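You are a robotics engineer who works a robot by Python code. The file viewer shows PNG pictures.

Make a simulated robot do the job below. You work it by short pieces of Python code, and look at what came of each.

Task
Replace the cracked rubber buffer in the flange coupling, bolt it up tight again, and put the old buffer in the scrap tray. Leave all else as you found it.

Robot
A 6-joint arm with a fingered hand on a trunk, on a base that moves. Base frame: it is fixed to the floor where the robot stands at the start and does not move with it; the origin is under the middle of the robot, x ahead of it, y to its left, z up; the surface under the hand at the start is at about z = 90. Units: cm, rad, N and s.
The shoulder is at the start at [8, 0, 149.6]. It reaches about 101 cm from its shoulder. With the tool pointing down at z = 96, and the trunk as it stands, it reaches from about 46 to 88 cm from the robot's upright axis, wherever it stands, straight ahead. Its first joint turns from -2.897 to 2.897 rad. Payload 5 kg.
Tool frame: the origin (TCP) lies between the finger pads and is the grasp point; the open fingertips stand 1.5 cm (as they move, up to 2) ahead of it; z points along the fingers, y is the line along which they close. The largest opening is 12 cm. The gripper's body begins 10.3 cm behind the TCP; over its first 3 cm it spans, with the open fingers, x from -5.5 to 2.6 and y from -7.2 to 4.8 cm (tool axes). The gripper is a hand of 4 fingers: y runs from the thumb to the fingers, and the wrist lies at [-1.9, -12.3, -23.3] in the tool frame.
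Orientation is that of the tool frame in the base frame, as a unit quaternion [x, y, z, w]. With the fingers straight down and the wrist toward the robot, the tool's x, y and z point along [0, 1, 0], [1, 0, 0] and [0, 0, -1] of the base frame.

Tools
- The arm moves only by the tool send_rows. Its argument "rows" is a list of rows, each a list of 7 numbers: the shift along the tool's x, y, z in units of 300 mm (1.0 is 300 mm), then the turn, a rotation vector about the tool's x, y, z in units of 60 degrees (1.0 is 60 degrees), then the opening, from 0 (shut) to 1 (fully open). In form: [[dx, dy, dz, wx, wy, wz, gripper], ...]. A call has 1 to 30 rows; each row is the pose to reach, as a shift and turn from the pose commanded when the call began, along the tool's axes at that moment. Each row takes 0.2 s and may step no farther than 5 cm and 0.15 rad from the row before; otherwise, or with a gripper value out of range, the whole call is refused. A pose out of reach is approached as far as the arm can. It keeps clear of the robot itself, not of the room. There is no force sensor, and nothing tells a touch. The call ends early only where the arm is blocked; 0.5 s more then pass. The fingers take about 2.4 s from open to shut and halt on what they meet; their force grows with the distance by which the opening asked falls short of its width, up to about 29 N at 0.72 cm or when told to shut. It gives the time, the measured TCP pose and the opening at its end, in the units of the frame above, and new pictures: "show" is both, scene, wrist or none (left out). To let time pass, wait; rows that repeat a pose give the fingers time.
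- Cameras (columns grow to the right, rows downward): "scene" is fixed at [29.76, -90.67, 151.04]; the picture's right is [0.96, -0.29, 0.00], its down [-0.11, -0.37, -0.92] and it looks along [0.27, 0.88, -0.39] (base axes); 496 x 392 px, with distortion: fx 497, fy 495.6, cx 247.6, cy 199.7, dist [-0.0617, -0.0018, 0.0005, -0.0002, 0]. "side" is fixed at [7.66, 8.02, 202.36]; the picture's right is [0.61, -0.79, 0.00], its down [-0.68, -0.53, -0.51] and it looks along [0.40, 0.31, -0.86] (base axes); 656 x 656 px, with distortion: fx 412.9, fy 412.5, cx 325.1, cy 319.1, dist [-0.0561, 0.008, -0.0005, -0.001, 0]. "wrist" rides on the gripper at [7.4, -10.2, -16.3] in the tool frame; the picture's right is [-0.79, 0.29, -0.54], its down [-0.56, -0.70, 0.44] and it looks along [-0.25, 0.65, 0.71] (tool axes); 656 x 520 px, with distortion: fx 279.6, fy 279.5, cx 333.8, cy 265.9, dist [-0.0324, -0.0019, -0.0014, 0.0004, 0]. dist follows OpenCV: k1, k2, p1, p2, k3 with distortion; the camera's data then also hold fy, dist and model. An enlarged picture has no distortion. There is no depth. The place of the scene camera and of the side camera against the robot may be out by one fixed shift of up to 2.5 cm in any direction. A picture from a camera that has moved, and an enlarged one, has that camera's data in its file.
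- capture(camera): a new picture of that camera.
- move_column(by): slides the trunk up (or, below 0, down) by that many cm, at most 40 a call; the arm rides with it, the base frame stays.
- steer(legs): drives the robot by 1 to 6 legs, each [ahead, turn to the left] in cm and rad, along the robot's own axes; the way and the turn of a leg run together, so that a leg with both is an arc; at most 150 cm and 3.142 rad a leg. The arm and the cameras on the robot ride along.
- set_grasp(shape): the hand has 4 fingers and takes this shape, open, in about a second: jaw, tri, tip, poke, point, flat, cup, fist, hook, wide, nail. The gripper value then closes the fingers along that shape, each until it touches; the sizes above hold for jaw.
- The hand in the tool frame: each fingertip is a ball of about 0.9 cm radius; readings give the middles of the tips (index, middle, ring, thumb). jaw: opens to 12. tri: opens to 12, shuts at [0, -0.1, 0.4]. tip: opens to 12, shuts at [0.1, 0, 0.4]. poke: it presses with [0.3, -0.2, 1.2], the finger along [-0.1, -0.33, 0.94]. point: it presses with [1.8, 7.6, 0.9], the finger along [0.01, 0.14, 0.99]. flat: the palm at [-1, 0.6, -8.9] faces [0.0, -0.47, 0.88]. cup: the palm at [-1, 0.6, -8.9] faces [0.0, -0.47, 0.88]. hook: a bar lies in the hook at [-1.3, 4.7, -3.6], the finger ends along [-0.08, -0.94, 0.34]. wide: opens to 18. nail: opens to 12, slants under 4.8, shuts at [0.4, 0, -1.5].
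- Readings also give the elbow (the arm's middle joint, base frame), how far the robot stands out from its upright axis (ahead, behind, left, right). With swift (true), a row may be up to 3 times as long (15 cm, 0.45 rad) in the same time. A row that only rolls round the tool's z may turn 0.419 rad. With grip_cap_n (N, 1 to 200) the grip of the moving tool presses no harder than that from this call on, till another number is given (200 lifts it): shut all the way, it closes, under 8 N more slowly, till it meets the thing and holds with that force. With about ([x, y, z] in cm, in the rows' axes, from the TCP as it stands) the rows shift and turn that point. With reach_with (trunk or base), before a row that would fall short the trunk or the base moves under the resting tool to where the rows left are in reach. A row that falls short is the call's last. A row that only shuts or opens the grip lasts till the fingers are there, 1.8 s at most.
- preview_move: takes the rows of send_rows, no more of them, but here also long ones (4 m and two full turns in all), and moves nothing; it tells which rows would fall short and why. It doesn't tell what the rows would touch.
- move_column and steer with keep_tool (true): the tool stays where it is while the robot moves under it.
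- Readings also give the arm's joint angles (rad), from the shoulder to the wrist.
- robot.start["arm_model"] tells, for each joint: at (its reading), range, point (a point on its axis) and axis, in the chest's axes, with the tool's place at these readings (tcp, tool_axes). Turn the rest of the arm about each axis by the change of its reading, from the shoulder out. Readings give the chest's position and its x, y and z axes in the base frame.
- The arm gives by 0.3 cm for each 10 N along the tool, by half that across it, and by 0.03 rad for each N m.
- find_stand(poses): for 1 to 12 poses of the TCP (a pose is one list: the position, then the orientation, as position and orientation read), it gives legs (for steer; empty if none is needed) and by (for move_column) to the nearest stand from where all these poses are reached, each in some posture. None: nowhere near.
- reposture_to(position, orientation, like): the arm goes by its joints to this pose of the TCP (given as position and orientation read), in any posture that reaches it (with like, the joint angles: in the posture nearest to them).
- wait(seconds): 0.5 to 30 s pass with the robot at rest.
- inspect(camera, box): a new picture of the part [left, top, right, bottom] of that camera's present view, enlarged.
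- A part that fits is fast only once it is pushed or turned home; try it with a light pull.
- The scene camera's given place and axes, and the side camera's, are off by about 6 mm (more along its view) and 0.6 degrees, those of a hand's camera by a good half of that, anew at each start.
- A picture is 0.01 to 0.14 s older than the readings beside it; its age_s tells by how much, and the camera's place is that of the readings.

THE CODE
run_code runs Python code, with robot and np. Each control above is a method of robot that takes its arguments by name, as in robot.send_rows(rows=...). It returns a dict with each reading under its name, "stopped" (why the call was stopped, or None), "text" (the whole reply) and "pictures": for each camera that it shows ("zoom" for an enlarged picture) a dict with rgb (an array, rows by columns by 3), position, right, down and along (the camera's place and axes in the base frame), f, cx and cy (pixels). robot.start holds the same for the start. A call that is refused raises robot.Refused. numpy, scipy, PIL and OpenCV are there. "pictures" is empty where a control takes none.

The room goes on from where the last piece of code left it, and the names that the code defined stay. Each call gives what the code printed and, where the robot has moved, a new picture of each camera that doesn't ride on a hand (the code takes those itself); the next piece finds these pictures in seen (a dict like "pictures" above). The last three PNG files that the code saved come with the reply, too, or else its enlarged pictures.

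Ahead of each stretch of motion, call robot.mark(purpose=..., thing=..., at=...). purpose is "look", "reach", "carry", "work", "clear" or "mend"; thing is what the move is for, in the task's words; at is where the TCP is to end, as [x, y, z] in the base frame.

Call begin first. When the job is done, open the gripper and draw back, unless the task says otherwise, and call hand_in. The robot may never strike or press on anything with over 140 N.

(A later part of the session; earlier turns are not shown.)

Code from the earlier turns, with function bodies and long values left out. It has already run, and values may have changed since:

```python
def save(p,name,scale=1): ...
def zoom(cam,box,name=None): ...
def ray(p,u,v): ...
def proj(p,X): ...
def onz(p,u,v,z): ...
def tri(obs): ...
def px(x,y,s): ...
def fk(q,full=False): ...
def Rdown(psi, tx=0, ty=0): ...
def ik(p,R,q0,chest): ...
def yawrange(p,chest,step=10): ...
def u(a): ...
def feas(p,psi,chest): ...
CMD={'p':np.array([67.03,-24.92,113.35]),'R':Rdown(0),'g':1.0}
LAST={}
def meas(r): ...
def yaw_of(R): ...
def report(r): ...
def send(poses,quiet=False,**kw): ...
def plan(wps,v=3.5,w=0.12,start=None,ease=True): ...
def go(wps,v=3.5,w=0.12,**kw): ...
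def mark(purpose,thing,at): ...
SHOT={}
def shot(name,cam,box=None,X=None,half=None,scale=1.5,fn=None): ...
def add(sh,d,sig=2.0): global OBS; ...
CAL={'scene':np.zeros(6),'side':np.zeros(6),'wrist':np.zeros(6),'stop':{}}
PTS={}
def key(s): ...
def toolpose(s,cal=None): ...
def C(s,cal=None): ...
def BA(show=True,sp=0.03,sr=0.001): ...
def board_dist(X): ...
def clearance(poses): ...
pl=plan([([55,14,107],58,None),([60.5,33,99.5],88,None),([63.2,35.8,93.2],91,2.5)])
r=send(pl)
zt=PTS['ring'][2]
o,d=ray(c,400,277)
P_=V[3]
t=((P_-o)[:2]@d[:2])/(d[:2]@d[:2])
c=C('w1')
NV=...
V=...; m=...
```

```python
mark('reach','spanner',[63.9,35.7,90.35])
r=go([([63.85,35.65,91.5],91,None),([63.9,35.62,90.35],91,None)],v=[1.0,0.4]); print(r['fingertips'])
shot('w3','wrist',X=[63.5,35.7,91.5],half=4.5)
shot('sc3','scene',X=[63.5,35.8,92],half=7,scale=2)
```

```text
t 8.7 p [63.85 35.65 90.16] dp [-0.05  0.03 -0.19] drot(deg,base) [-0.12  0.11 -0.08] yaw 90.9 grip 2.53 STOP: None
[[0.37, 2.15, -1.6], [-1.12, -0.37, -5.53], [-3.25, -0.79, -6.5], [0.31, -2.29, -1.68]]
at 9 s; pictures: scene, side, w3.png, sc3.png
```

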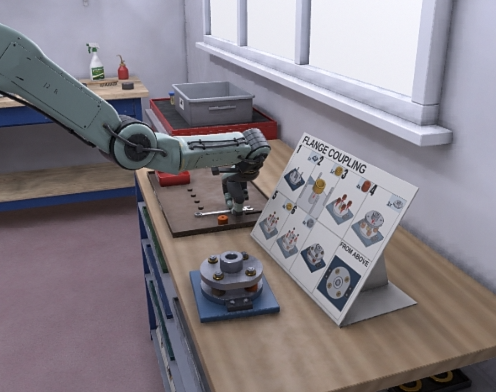

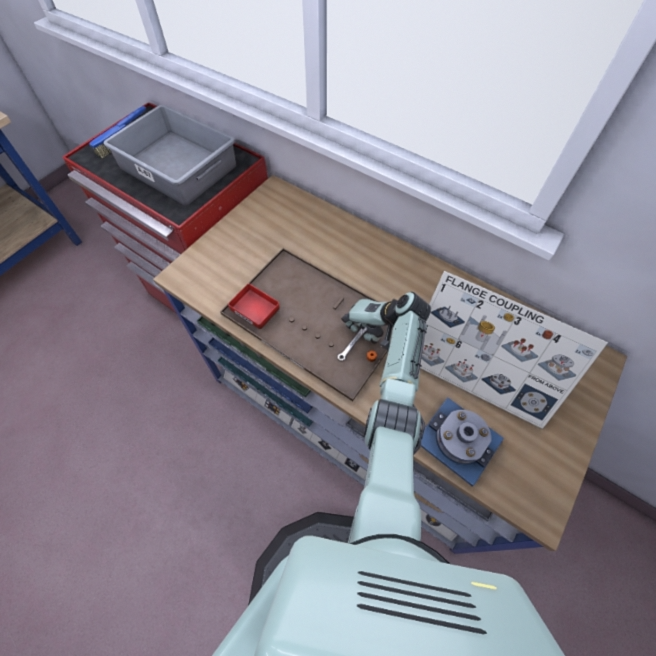

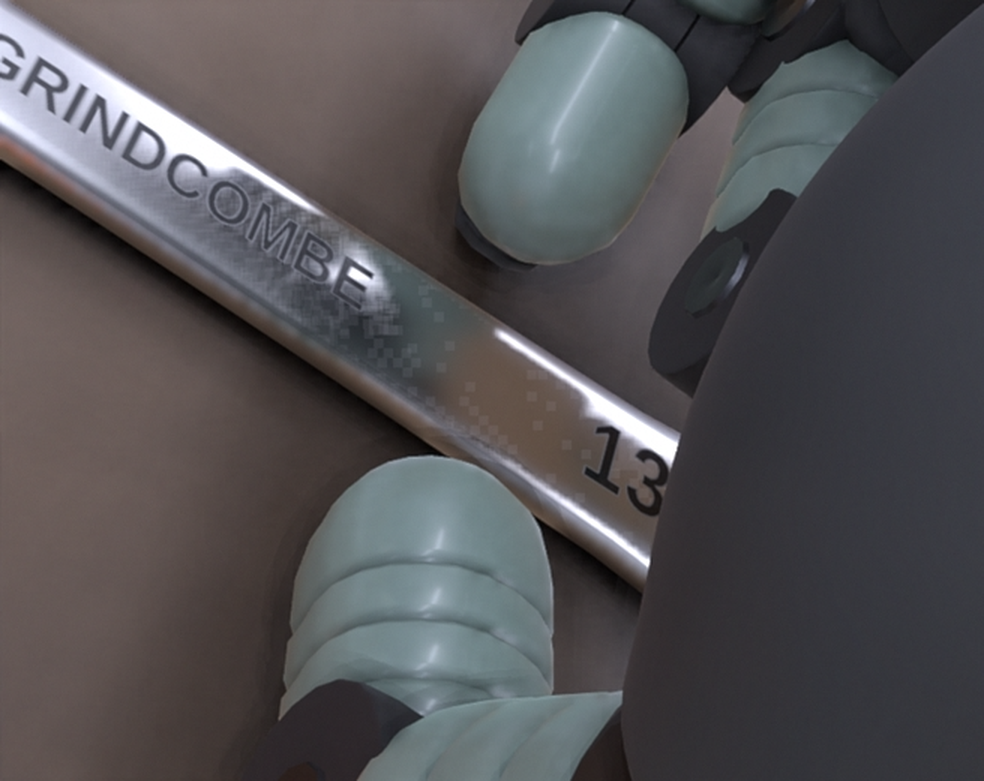

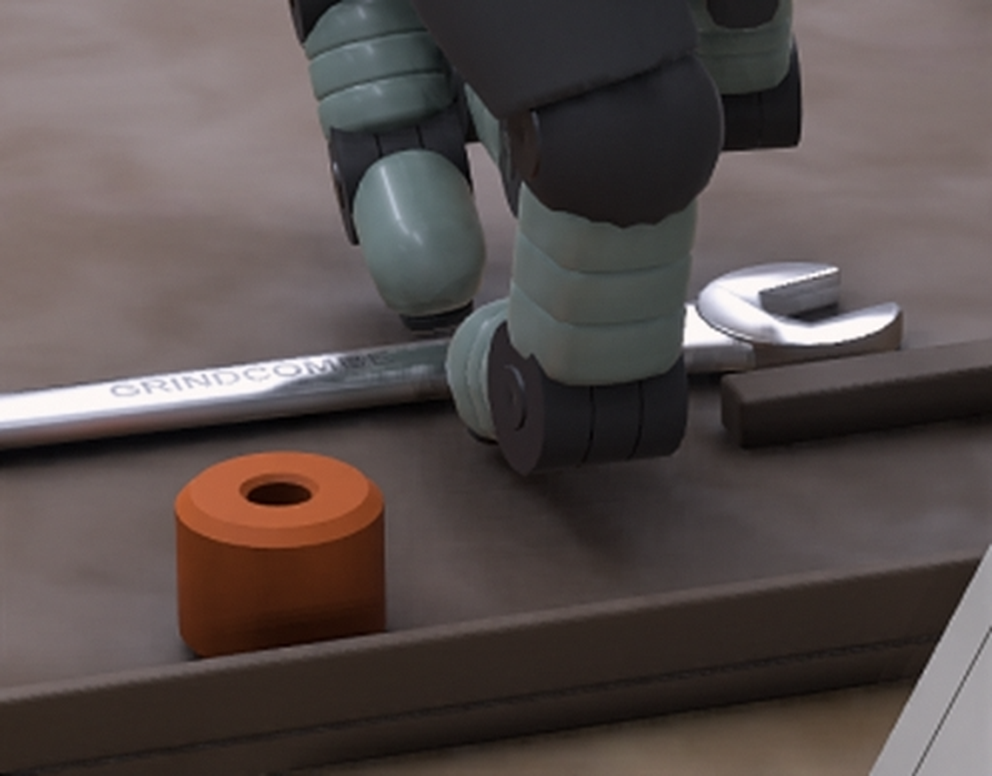

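```python
def grip(cm,n=1,**kw):
    r=send([(CMD['p'],CMD['R'],cm/12)]*n,**kw); print('  tips',r['fingertips'][0],r['fingertips'][3]); return r
mark('reach','spanner',CMD['p'])
r=grip(0,grip_cap_n=5)
shot('w4','wrist',X=[63.5,35.7,91.5],half=4.5)
shot('sc4','scene',X=[62,35.8,92],half=10,scale=2)
```

```text
t 10.4 p [63.86 35.65 90.2 ] dp [-0.04  0.03 -0.15] drot(deg,base) [-0.    0.11 -0.2 ] yaw 90.8 grip 0.48 STOP: None
  tips [0.48, 1.09, -1.35] [0.36, -1.74, -1.6]
at 10 s; pictures: scene, side, w4.png, sc4.png
```

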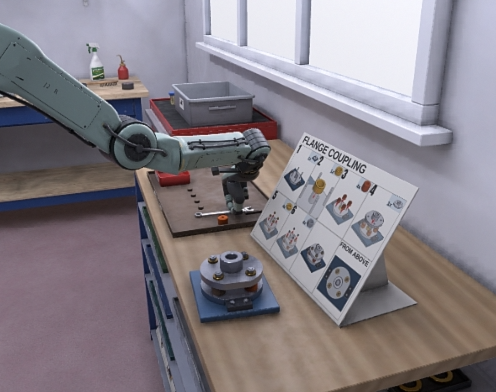

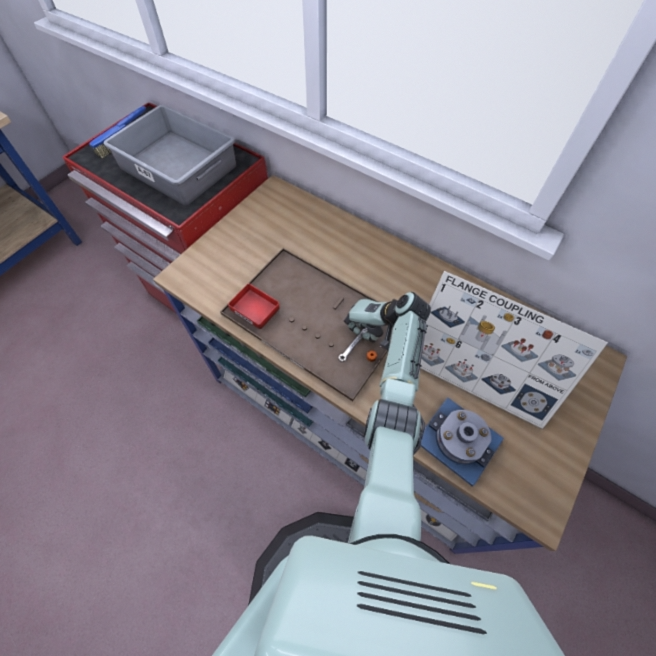

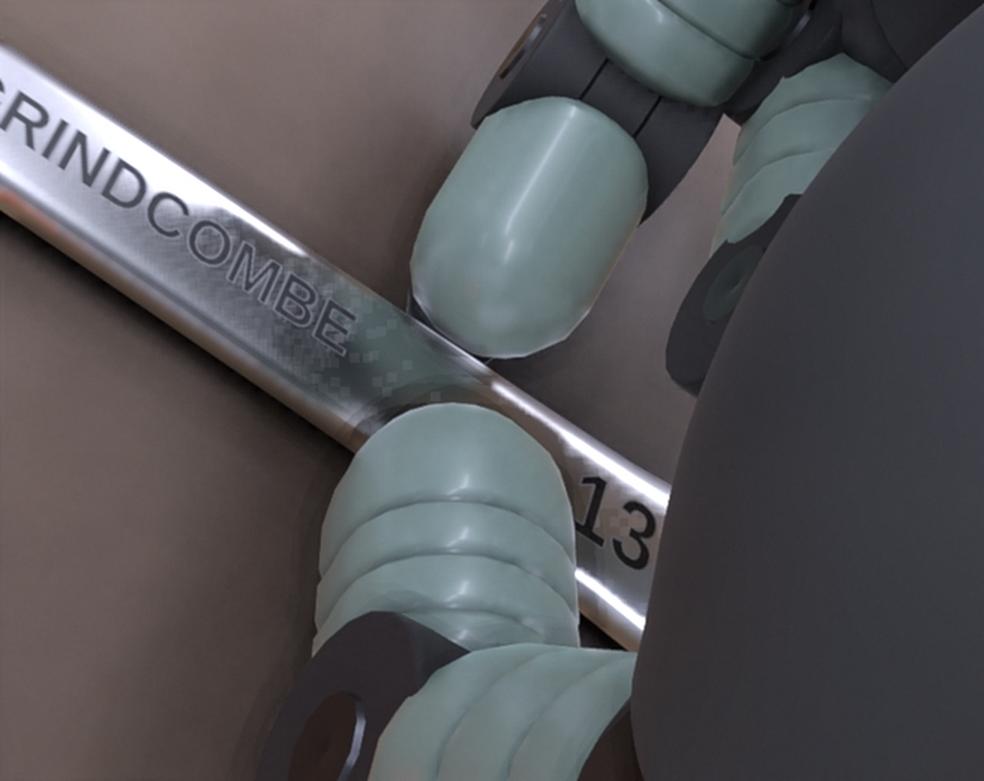

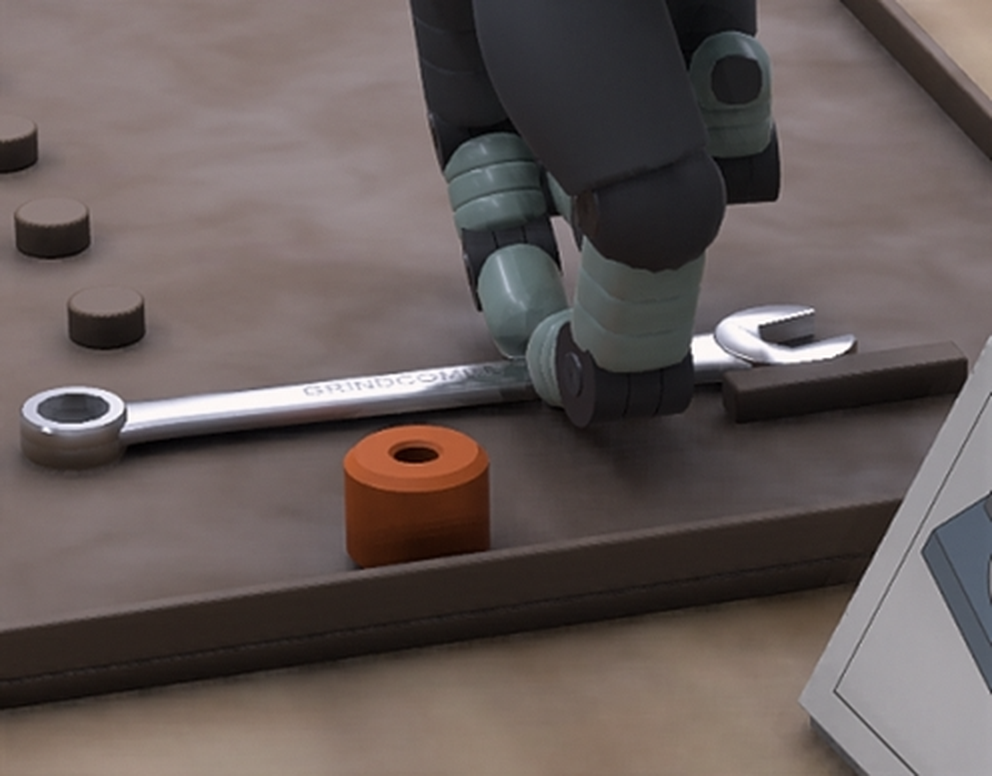

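```python
mark('carry','spanner',CMD['p']+[0,0,2.4])
r=grip(0,grip_cap_n=200)
p0=CMD['p'].copy()
r=send([(p0+[0,0,z],CMD['R'],0) for z in(0.4,1.0,1.7,2.4)]);print(r['fingertips'])
shot('w5','wrist',X=[59,35.5,93.7],half=8)
shot('sc5','scene',X=[62,35.8,94],half=10,scale=2)
```

```text
t 11.1 p [63.94 35.56 90.34] dp [ 0.04 -0.06 -0.01] drot(deg,base) [-0.    0.11 -0.2 ] yaw 90.8 grip 0.35 STOP: None
  tips [0.63, 1.14, -1.28] [0.25, -1.6, -1.57]
t 12.4 p [63.84 35.58 92.66] dp [-0.06 -0.04 -0.09] drot(deg,base) [-0.    0.11 -0.2 ] yaw 90.8 grip 0.01 STOP: None
[[0.62, 0.12, -1.81], [-1.09, -0.14, -6.91], [-3.32, -0.61, -7.67], [0.32, -1.32, -1.49]]
at 13 s; pictures: scene, side, w5.png, sc5.png
```

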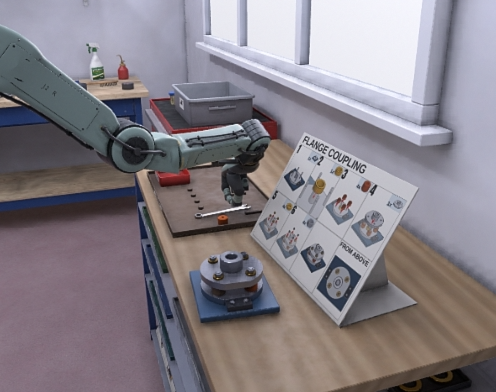

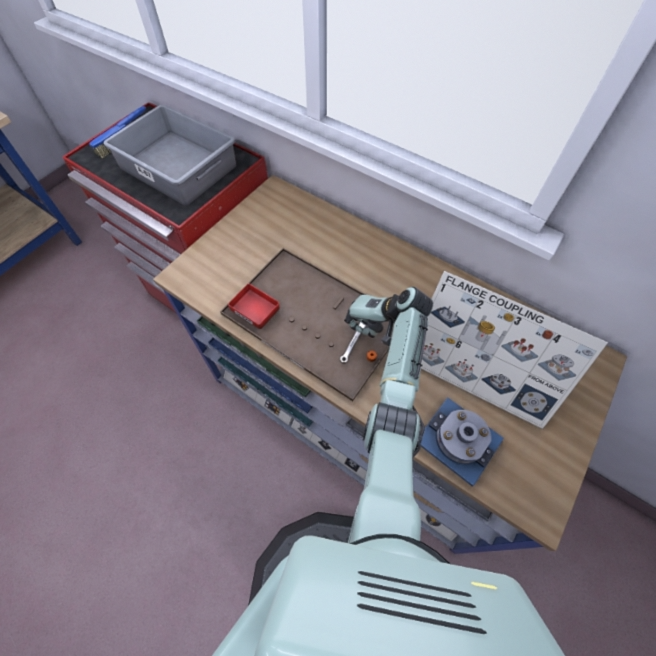

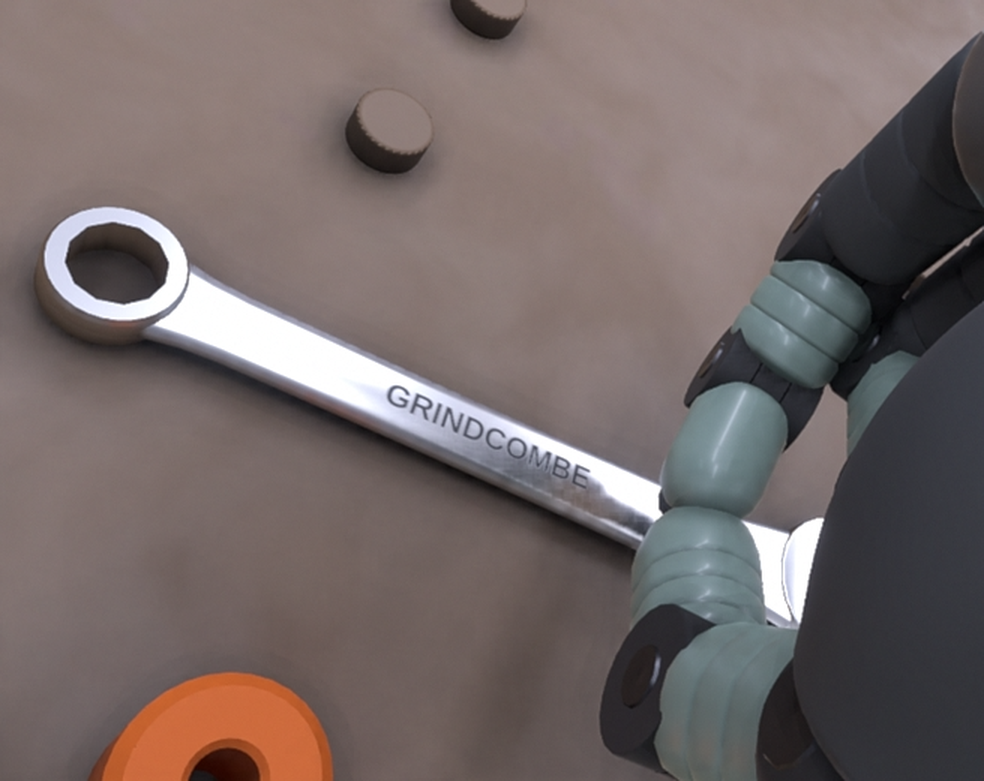

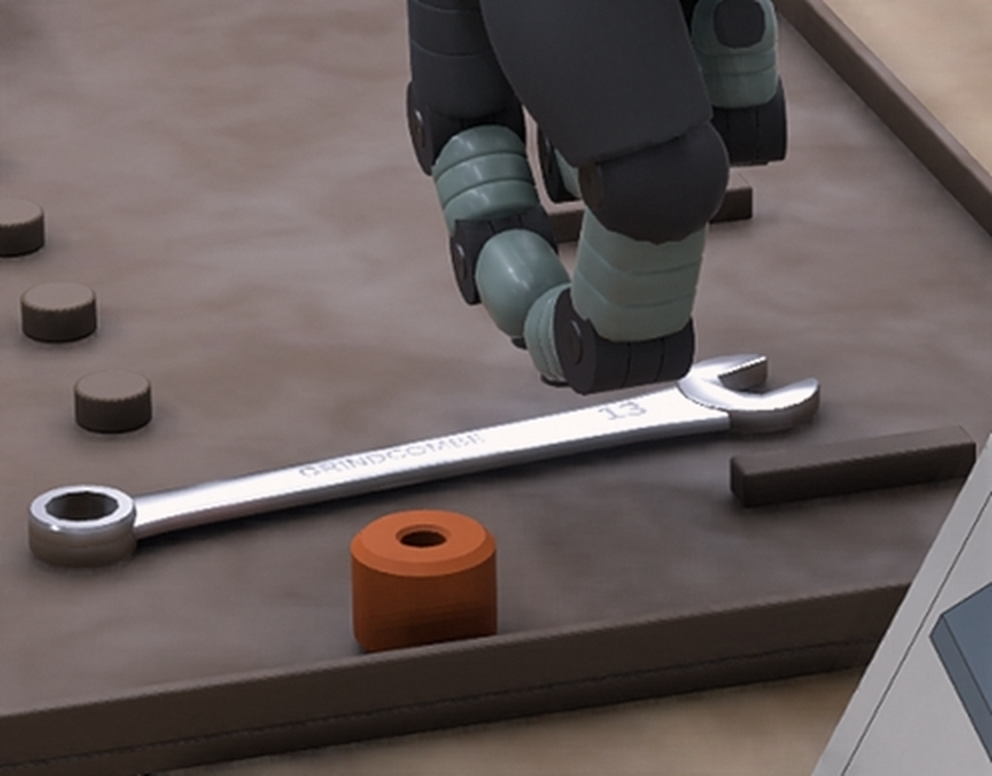

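```python
add('w5',{'peg1':(392,122)}); BA(show=False,sp=0.06)
c=C('w5');s=C('sc5')
rg,e=tri([(c,117,263),(s,81,505)]);print('ring',rg,e,onz(c,117,263,PTS['ring'][2]))
hs=[onz(c,*a,PTS['ring'][2]-0.27) for a in[(250,328),(400,398),(580,481)]];print(hs)
print('head base',tri([(c,786,566),(s,679,384)]))
for h in hs: print(np.degrees(np.arctan2(*(h-rg)[1::-1])))
print({k:PTS[k] for k in('bar1a','bar1b','bar2a','buf','peg1')})
cs=C('sd_tr');print('bar2 corners',[onz(cs,*a,91.5) for a in[(889,411),(906,421),(976,336),(960,327)]])
cs=C('sd_sp');print('bar1 corners',[onz(cs,*a,91.5) for a in[(745,398),(779,414),(889,267),(859,249)]])
```

```text
ring [53.488 34.685 91.681] [0.0, 0.0] [53.499 34.661 91.723]
[array([55.67 , 35.117, 91.453]), array([58.387, 35.556, 91.453]), array([62.035, 36.164, 91.453])]
head base (array([66.579, 36.993, 91.685]), [0.07, 0.07])
11.19560830492303
10.078668341510626
9.820932268020355
{'bar1a': array([66.584, 32.534, 91.503]), 'bar1b': array([71.519, 32.685, 91.509]), 'bar2a': array([66.194, 47.067, 91.451]), 'buf': array([59.016, 28.601, 92.95 ]), 'peg1': array([55.326, 40.585, 91.572])}
bar2 corners [array([66.064, 47.908, 91.5  ]), array([66.092, 47.082, 91.5  ]), array([71.112, 47.236, 91.5  ]), array([71.077, 48.015, 91.5  ])]
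bar1 corners [array([66.5  , 33.425, 91.5  ]), array([66.622, 32.556, 91.5  ]), array([71.513, 32.683, 91.5  ]), array([71.501, 33.521, 91.5  ])]
at 13 s; pictures: none, as the robot has not moved
```

```python
R=Rdown(100,tx=2.5)
pt=np.array([53.49,34.68,0])+7.7*u(10)
tcp=pt-R@np.array([0.35,-0.1,-1.2]);tcp[2]=90.28
mark('mend','spanner',tcp)
r=go([(tcp+[0,0,1.6],R,2.5),(tcp,R,2.5)],v=[1.0,0.45]);print(r['fingertips'])
r=grip(0,grip_cap_n=5)
r=send([(tcp+[0,0,z],R,0) for z in(0.3,0.9,1.5,2.0)]);print(r['fingertips'])
shot('w6','wrist',X=[58,35.5,93.2],half=8)
shot('sc6','scene',X=[61,35.8,94],half=10,scale=2)
```

```text
t 15.0 p [61.39 35.98 90.16] dp [-0.019 -0.145 -0.12 ] drot(deg,base) [-0.03 -0.01  0.21] yaw 100.2 grip 2.56 STOP: None
[[0.45, 2.17, -1.55], [-1.15, -0.35, -5.57], [-3.27, -0.89, -6.62], [0.28, -2.32, -1.64]]
t 16.7 p [61.39 35.97 90.18] dp [-0.019 -0.155 -0.1  ] drot(deg,base) [-0.03 -0.01  0.21] yaw 100.2 grip 0.62 STOP: None
  tips [0.49, 1.06, -1.42] [0.31, -1.61, -1.59]
t 18.0 p [61.31 36.06 92.33] dp [-0.099 -0.065  0.05 ] drot(deg,base) [-0.03 -0.01  0.21] yaw 100.2 grip 0.61 STOP: None
[[0.49, 1.06, -1.42], [-1.07, -0.27, -6.66], [-3.32, -0.66, -7.54], [0.31, -1.61, -1.59]]
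at 18 s; pictures: scene, side, w6.png, sc6.png
```

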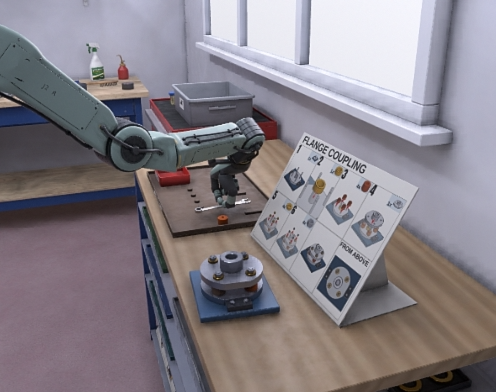

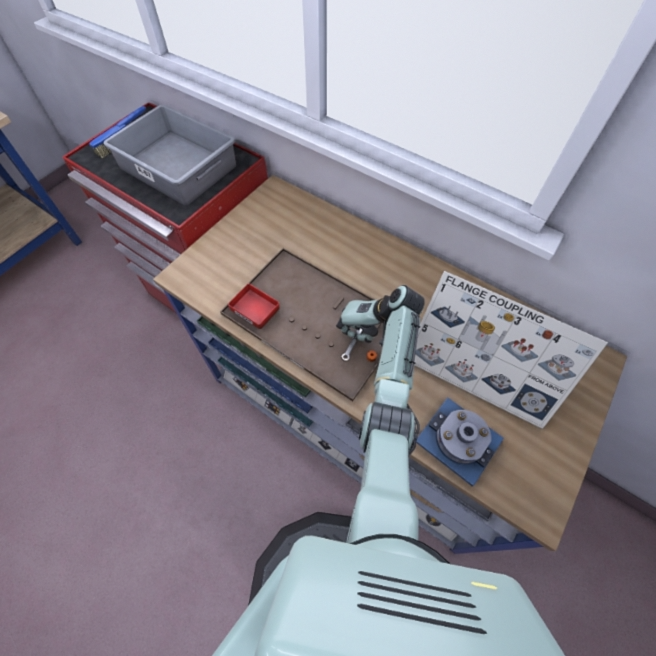

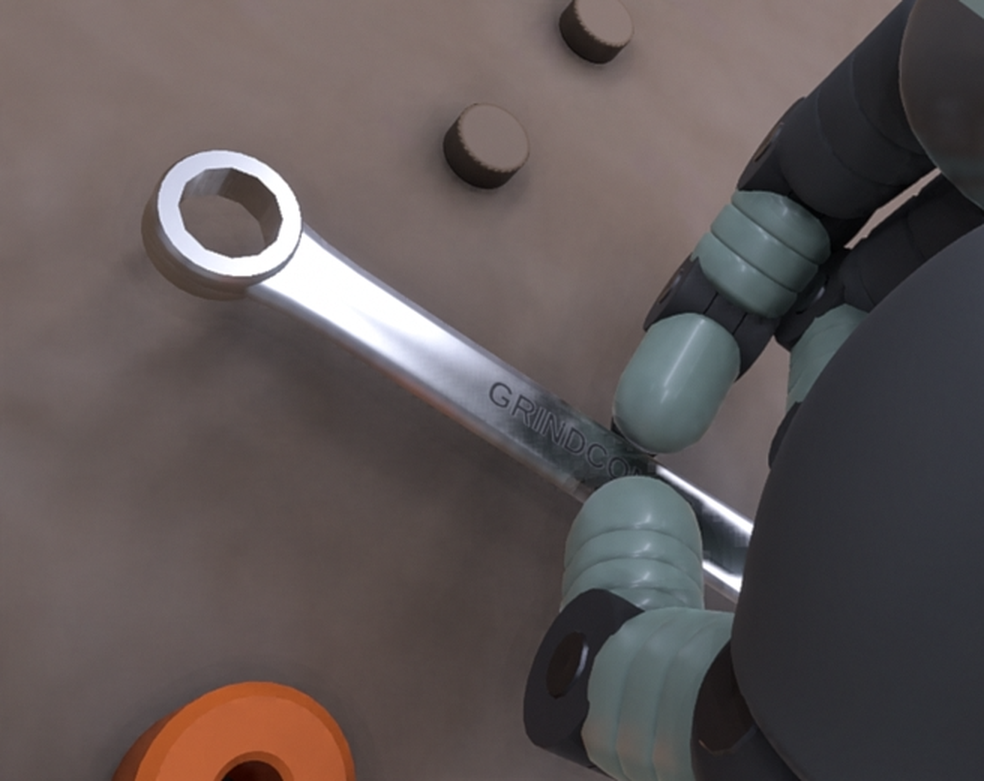

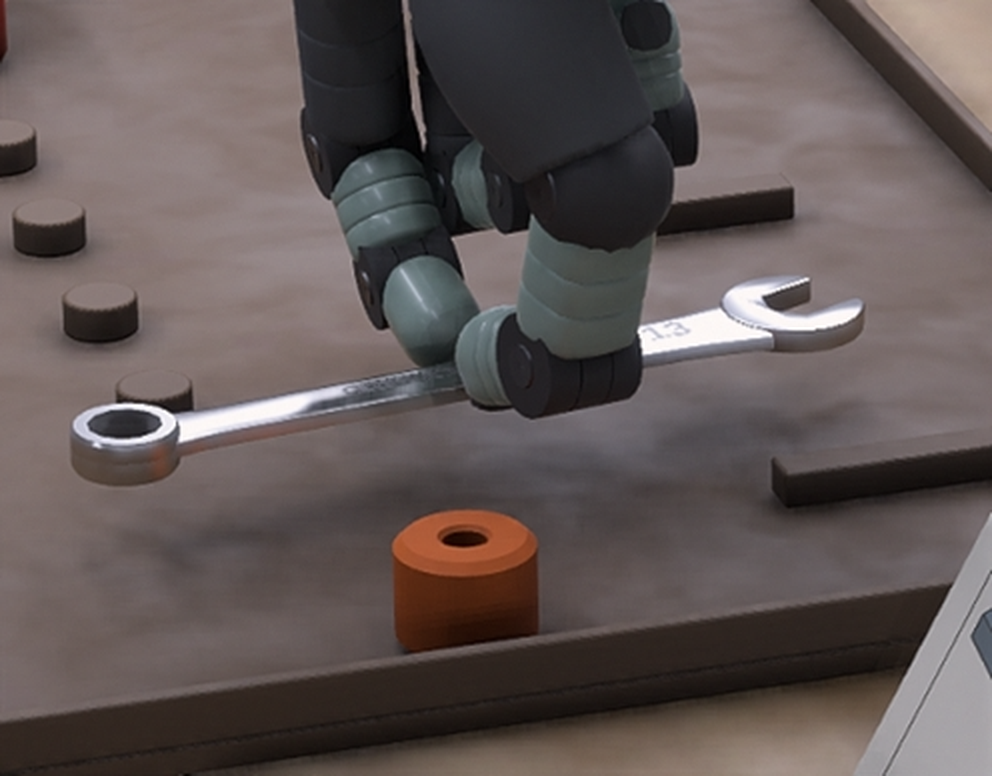

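```python
add('w6',{'peg1':(490,135),'peg2':(600,22)}); BA(show=False,sp=0.06)
c=C('w6');s=C('sc6')
rg,e=tri([(c,229,213),(s,124,423)]);print('ring',rg,e)
hb=onz(s,722,300,rg[2]-0.2);h2=onz(c,575,440,rg[2]-0.27);print(hb,h2,np.degrees(np.arctan2(*(h2-rg)[1::-1])))
p,R=toolpose(SHOT['w6']);ring_t=R.T@(rg-p);print('ring in tool',ring_t)
phi=np.degrees(np.arctan2(*(h2-rg)[1::-1]));off=100.2-phi
psi=-88.3+off;R=Rdown(psi,tx=2.5)
ring_goal=np.array([68.0,47.45,91.72+0.72])
tcp=ring_goal-R@ring_t;print(psi,tcp)
pl=plan([((CMD['p']+tcp)/2+[0,0,1.3],Rdown((100+psi)/2,tx=2.5),None),(tcp+[0,0,0.8],R,None)],v=2,w=0.11)
clearance(pl)
mark('carry','spanner',tcp)
r=send(pl);print(r['fingertips'])
shot('w7','wrist',X=[68,44,92],half=8)
shot('sc7','scene',X=[68,40,93],half=8,scale=2)
shot('sd7','side',X=[68,41,92],half=11)
```

```text
ring [53.529 34.217 93.701] [0.01, 0.01]
[66.63  37.16  93.501] [59.864 35.515 93.431] 11.582760810515367
ring in tool [ 7.925 -0.432 -1.407]
0.3172391894846385 [68.414 39.527 91.015]
clear wrist/hand/cam [ 4.809  6.883 15.781] ik err 0.0 q end [-0.652  0.654  0.     0.914 -0.393 -1.099  0.743]
t 21.9 p [68.36 39.5  91.71] dp [-0.054 -0.027 -0.105] drot(deg,base) [-0.32 -0.07 -0.15] yaw 0.2 grip 0.62 STOP: None
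[[0.49, 1.06, -1.42], [-1.07, -0.27, -6.66], [-3.32, -0.66, -7.54], [0.31, -1.61, -1.59]]
at 22 s; pictures: scene, side, w7.png, sc7.png, sd7.png
```

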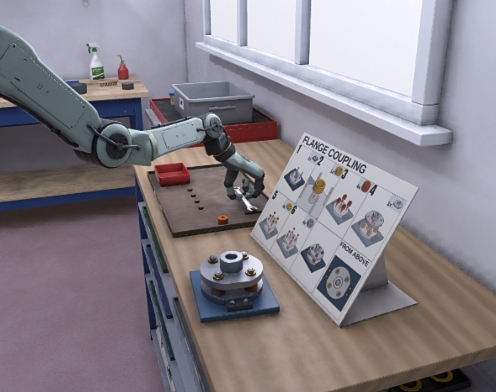

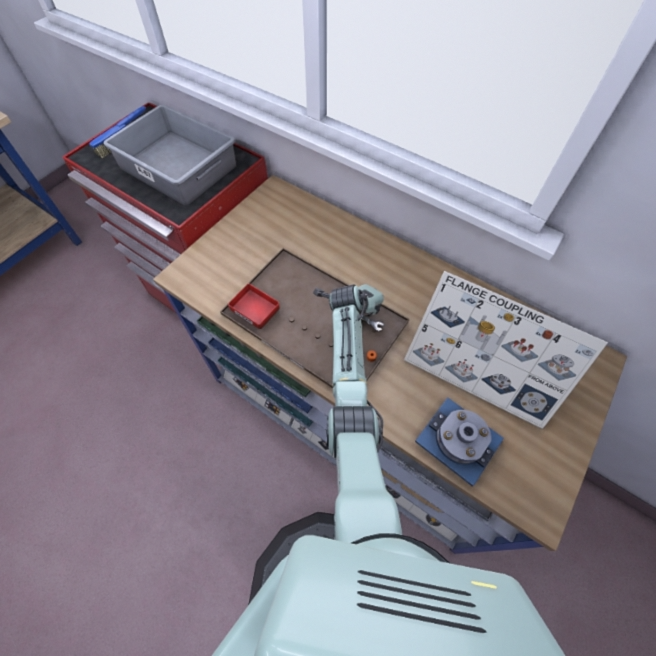

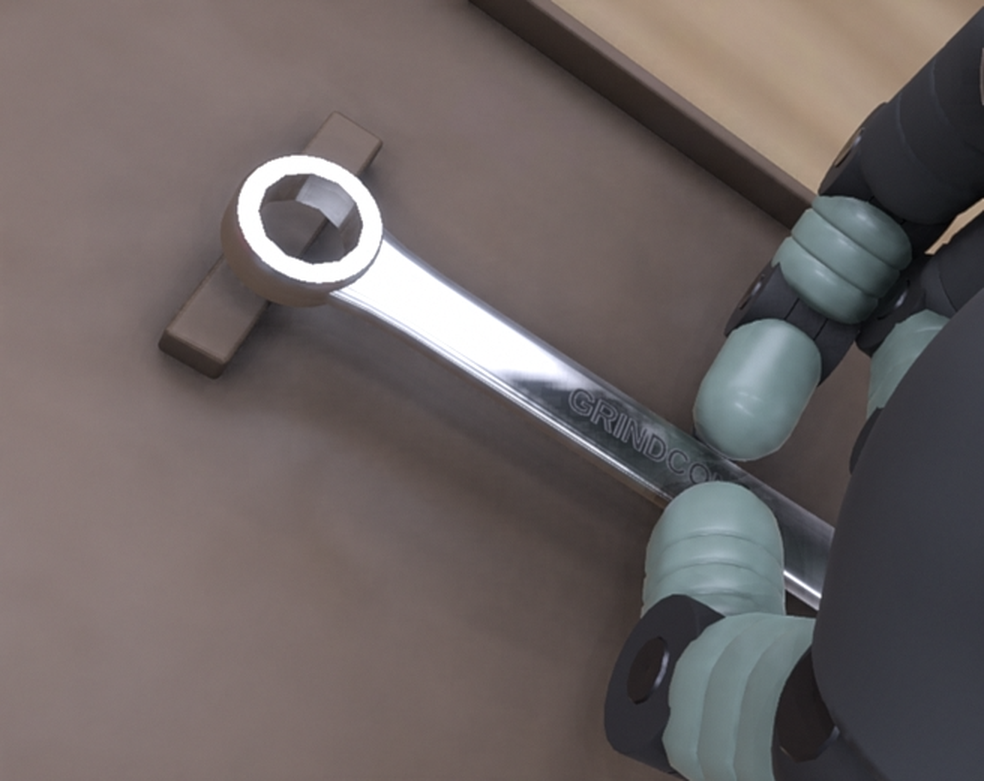

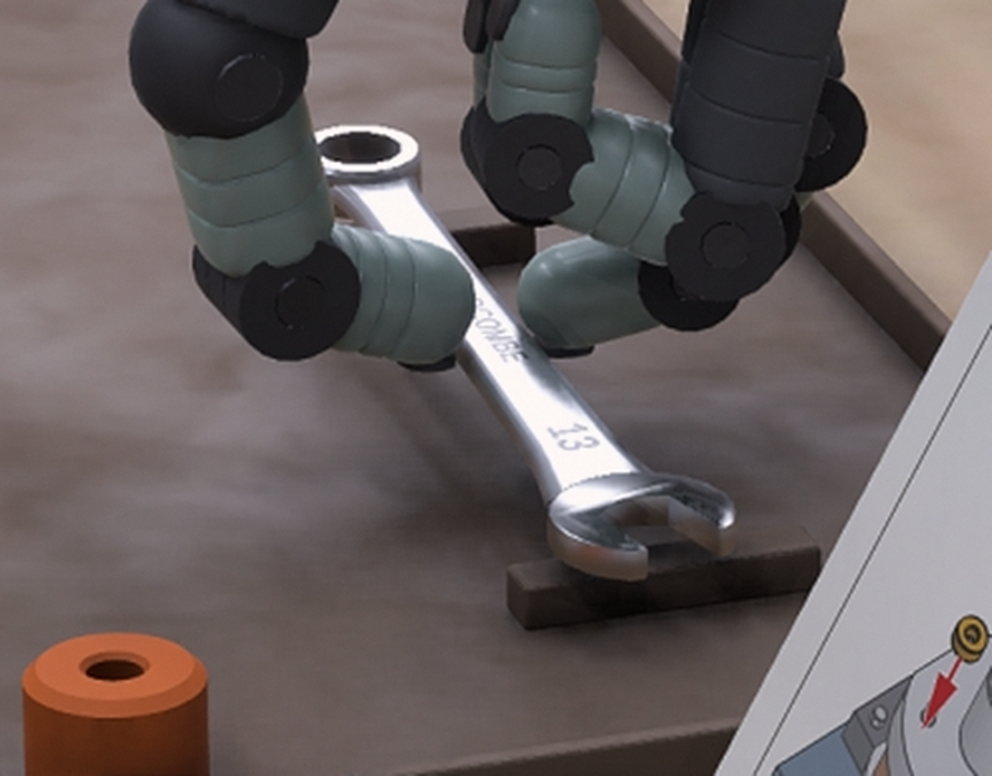

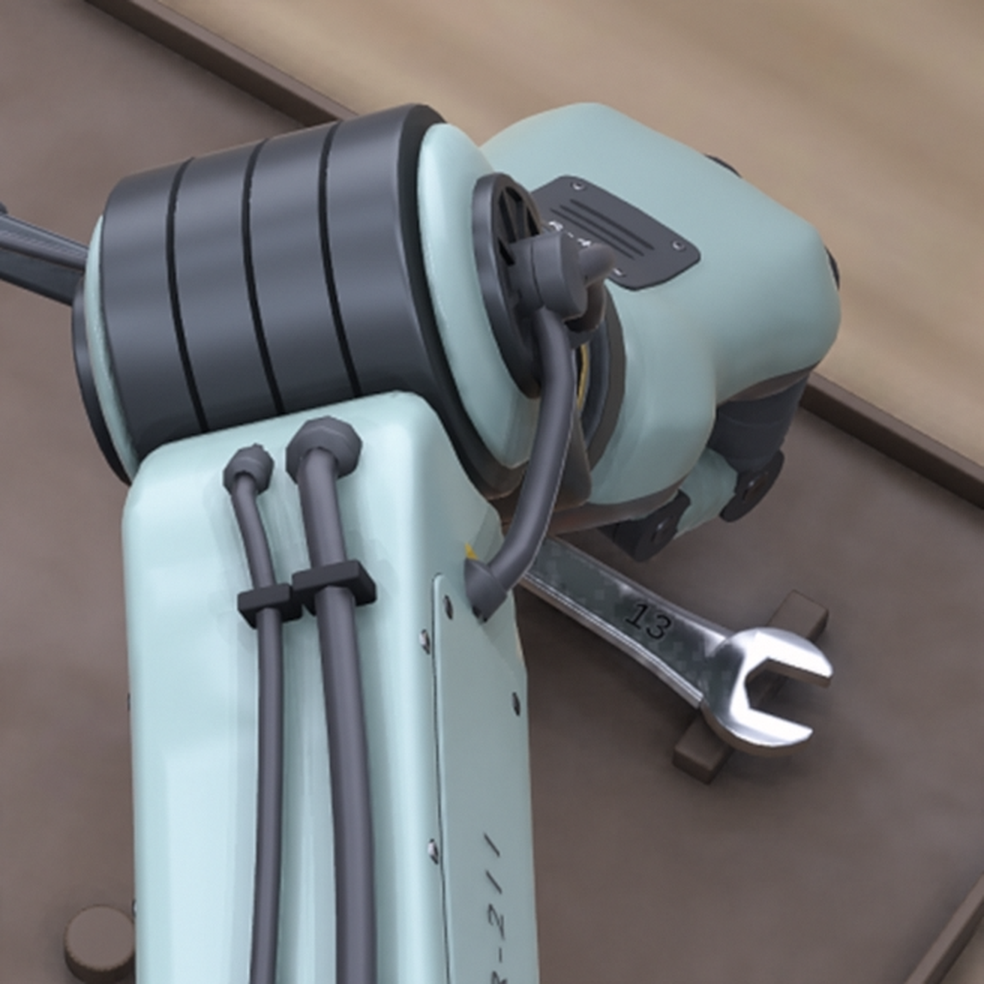

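```python
add('w7',{'bar2a':(224,364)},2.5);add('sd7',{'bar1a':(712,768),'bar1b':(828,611)});add('sc7',{'bar1a':(527,596),'bar1b':(819,546),'buf':(115,667)},2.5)
R=CMD['R'];p=CMD['p'].copy()
mark('carry','spanner',p-[0,0,0.85])
r=go([(p-[0,0,0.85],R,None)],v=0.35)
mark('clear','spanner',[68.2,37.5,95])
r=grip(2.6)
r=go([(p+[0,0,0.8],R,3.0),([68.2,37.5,95],Rdown(1.7),4.0)],v=[1,1.5])
r=robot.set_grasp(shape='tri');LAST['r']=r;CMD['g']=1.0;print(r['fingertips'],r['grip_width'])
mark('reach','spanner',[68.3,36.6,94])
r=go([([68.3,36.6,94],Rdown(1.7),2.4)]);print(r['fingertips'])
shot('w8','wrist',X=[68,42,92],half=9)
shot('sc8','scene',X=[68,38,93],half=8,scale=2)
shot('sd8','side',X=[68,36,92],half=7)
```

```text
t 23.0 p [68.3  39.54 91.05] dp [-0.114  0.013  0.085] drot(deg,base) [-0.24  0.01  0.01] yaw 0.3 grip 0.63 STOP: None
t 24.7 p [68.33 39.51 90.94] dp [-0.084 -0.017 -0.025] drot(deg,base) [-0.32 -0.07  0.01] yaw 0.3 grip 2.61 STOP: None
  tips [0.47, 2.14, -1.41] [0.29, -2.22, -1.63]
t 26.2 p [68.08 37.42 94.91] dp [-0.12 -0.08 -0.09] drot(deg,base) [ 0.08  0.24 -0.08] yaw 1.6 grip 3.9 STOP: None
[[1.0, 6.68, 0.38], [-1.19, 6.1, 0.52], [-3.33, -0.92, -6.47], [0.11, -6.85, 0.24]] 10.98
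t 30.7 p [68.23 36.58 93.97] dp [-0.07 -0.02 -0.03] drot(deg,base) [-0.08 -0.24 -0.08] yaw 1.6 grip 2.28 STOP: None
[[1.12, 2.16, 0.55], [-1.09, 2.03, 0.57], [-3.37, -0.87, -6.54], [-0.03, -2.22, 0.45]]
at 31 s; pictures: scene, side, w8.png, sc8.png, sd8.png
```

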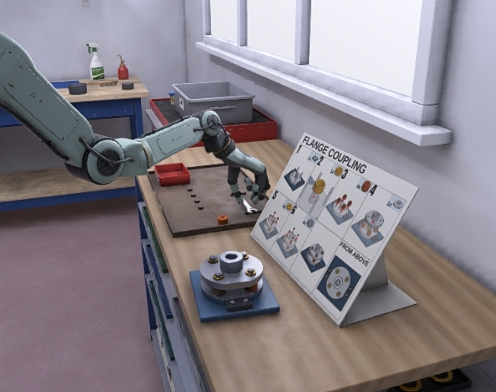

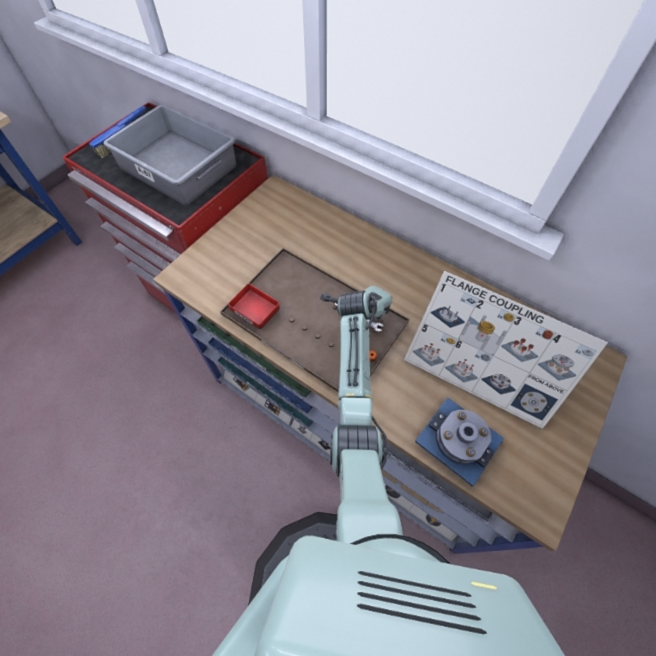

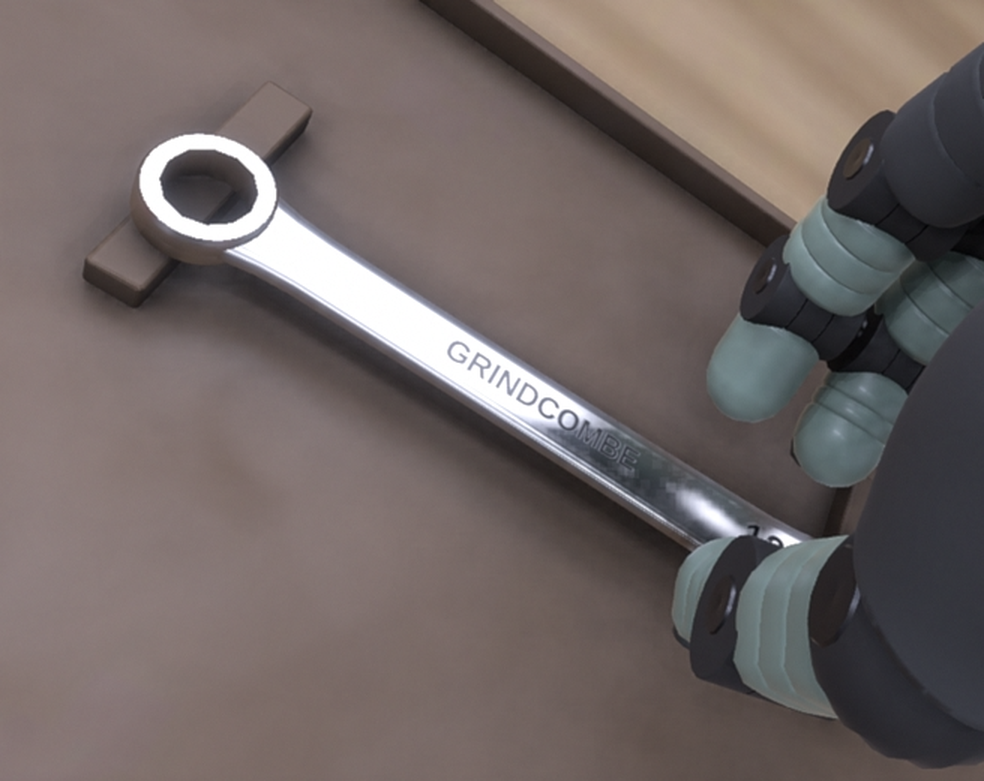

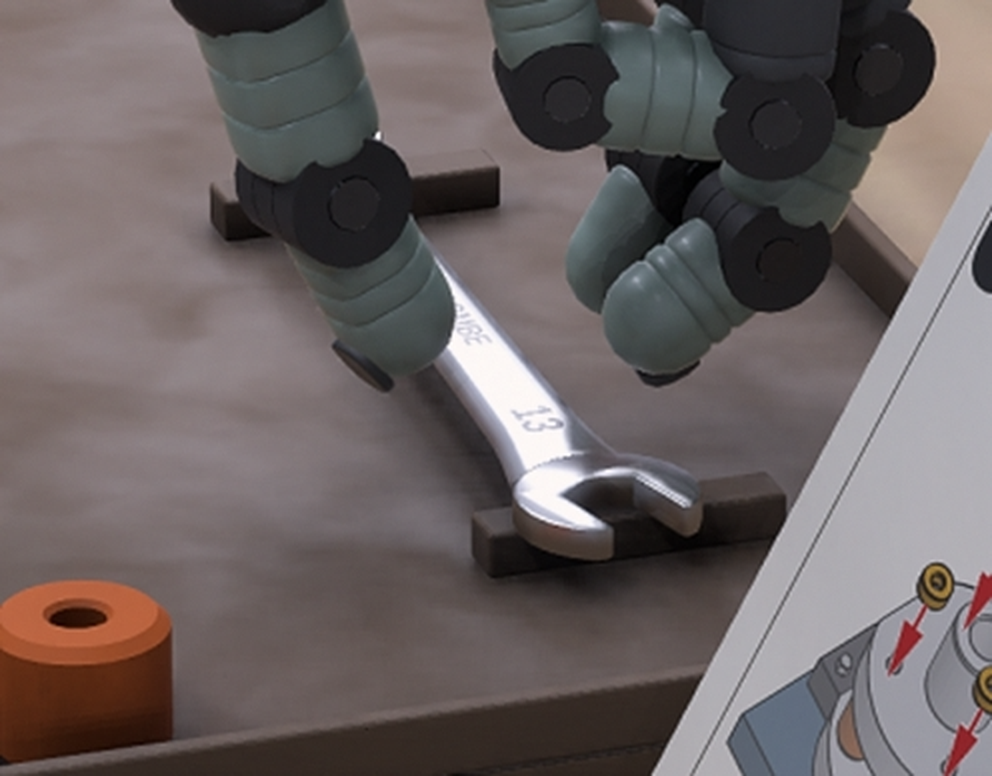

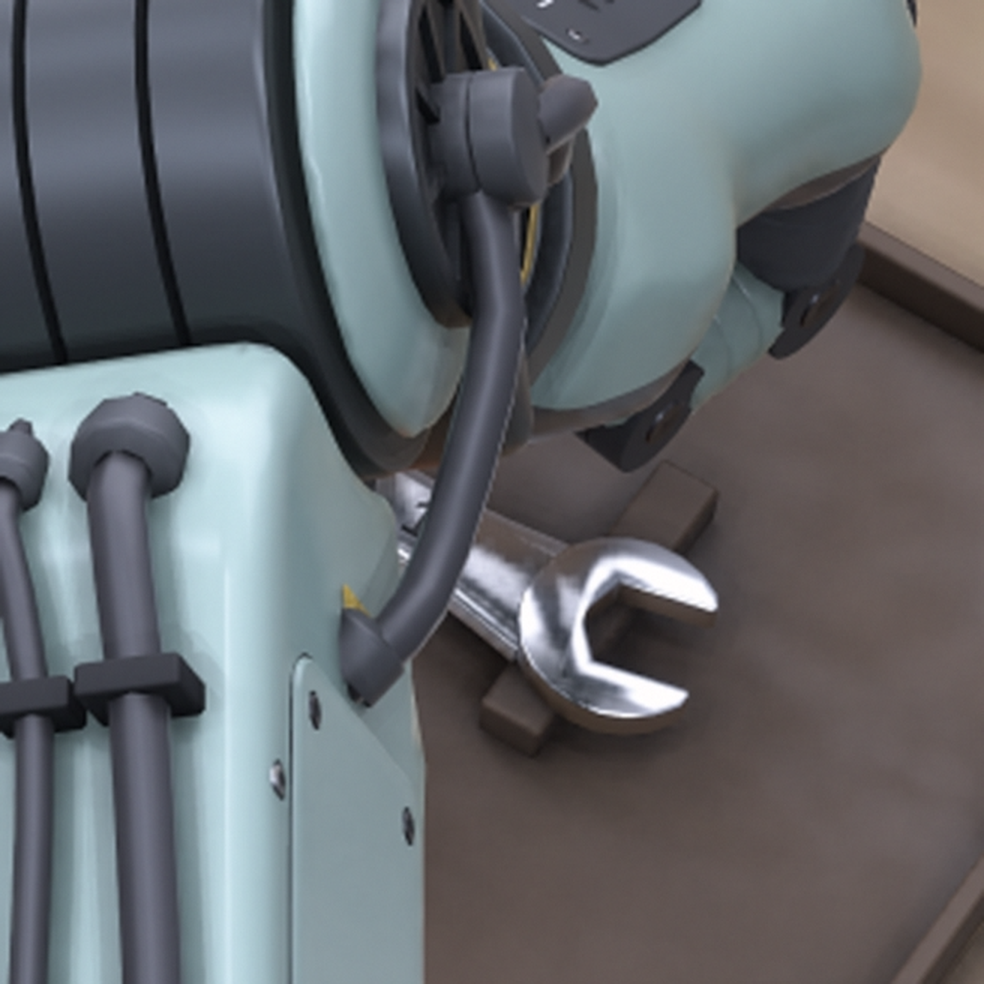

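```python
add('w8',{'bar2a':(141,290)},2.5);add('sc8',{'bar1a':(492,541),'bar1b':(786,493),'buf':(78,613),'bar2a':(225,205)},2.5)
add('w8',{'@0':(752,378),'@1':(838,444)},6);add('sc8',{'@1':(657,318),'@3':(393,312)},6)
BA(show=False,sp=0.06)
for k in('scene','side','wrist'): print(k,CAL[k][:3],np.degrees(CAL[k][3:]))
print(PTS['bar1a'],PTS['bar2a'],CAL['stop'][key(SHOT['w8'])])
zb=PTS['bar2a'][2]
c=C('w8');rg=onz(c,208,187,zb+0.845);h=onz(c,622,447,zb+0.58);hb=tri([(C('sc8'),555,459),(C('sd8'),532,585)])
print(rg,h,hb,np.degrees(np.arctan2(*(h-rg)[1::-1])))
phi=np.degrees(np.arctan2(*(h-rg)[1::-1]))
R=Rdown(phi+90);tcp=rg+10.6*u(phi)+0.06*u(phi+90);tcp[2]=92.45
print(tcp)
mark('reach','spanner',tcp)
r=go([(tcp,R,2.4)],v=0.6);print(r['fingertips'])
r=grip(0,grip_cap_n=12);print(r['fingertips'])
shot('w9','wrist',X=[68,42,92],half=9)
shot('sc9','scene',X=[68,37,92.5],half=6,scale=2)
```

```text
scene [ 1.312  0.149 -1.015] [-0.135  0.415  0.217]
side [ 1.062 -0.567 -0.947] [ 0.236 -0.119 -0.43 ]
wrist [-0.35   0.138  0.255] [ 0.161 -0.266 -0.065]
[66.652 32.713 91.249] [66.193 47.323 91.224] [ 0.024 -0.047  0.025 -0.     0.     0.   ]
[68.007 47.599 92.069] [68.437 38.954 91.804] (array([68.172, 33.956, 91.942]), [0.09, 0.09]) -87.14915606019413
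[68.594 37.015 92.45 ]
t 31.8 p [68.51 36.96 92.38] dp [-0.084 -0.055 -0.07 ] drot(deg,base) [-0.24  0.07  0.07] yaw 2.9 grip 2.15 STOP: None
[[1.17, 2.13, 0.49], [-1.09, 2.03, 0.57], [-3.31, -0.76, -6.5], [-0.03, -2.22, 0.45]]
t 33.1 p [68.51 36.96 92.37] dp [-0.084 -0.055 -0.08 ] drot(deg,base) [-0.17  0.16  0.07] yaw 2.9 grip 0.94 STOP: None
  tips [1.13, 1.34, 0.53] [0.11, -1.59, 0.3]
[[1.13, 1.34, 0.53], [-1.15, 1.25, 0.48], [-3.32, -0.78, -7.12], [0.11, -1.59, 0.3]]
at 33 s; pictures: scene, side, w9.png, sc9.png
```

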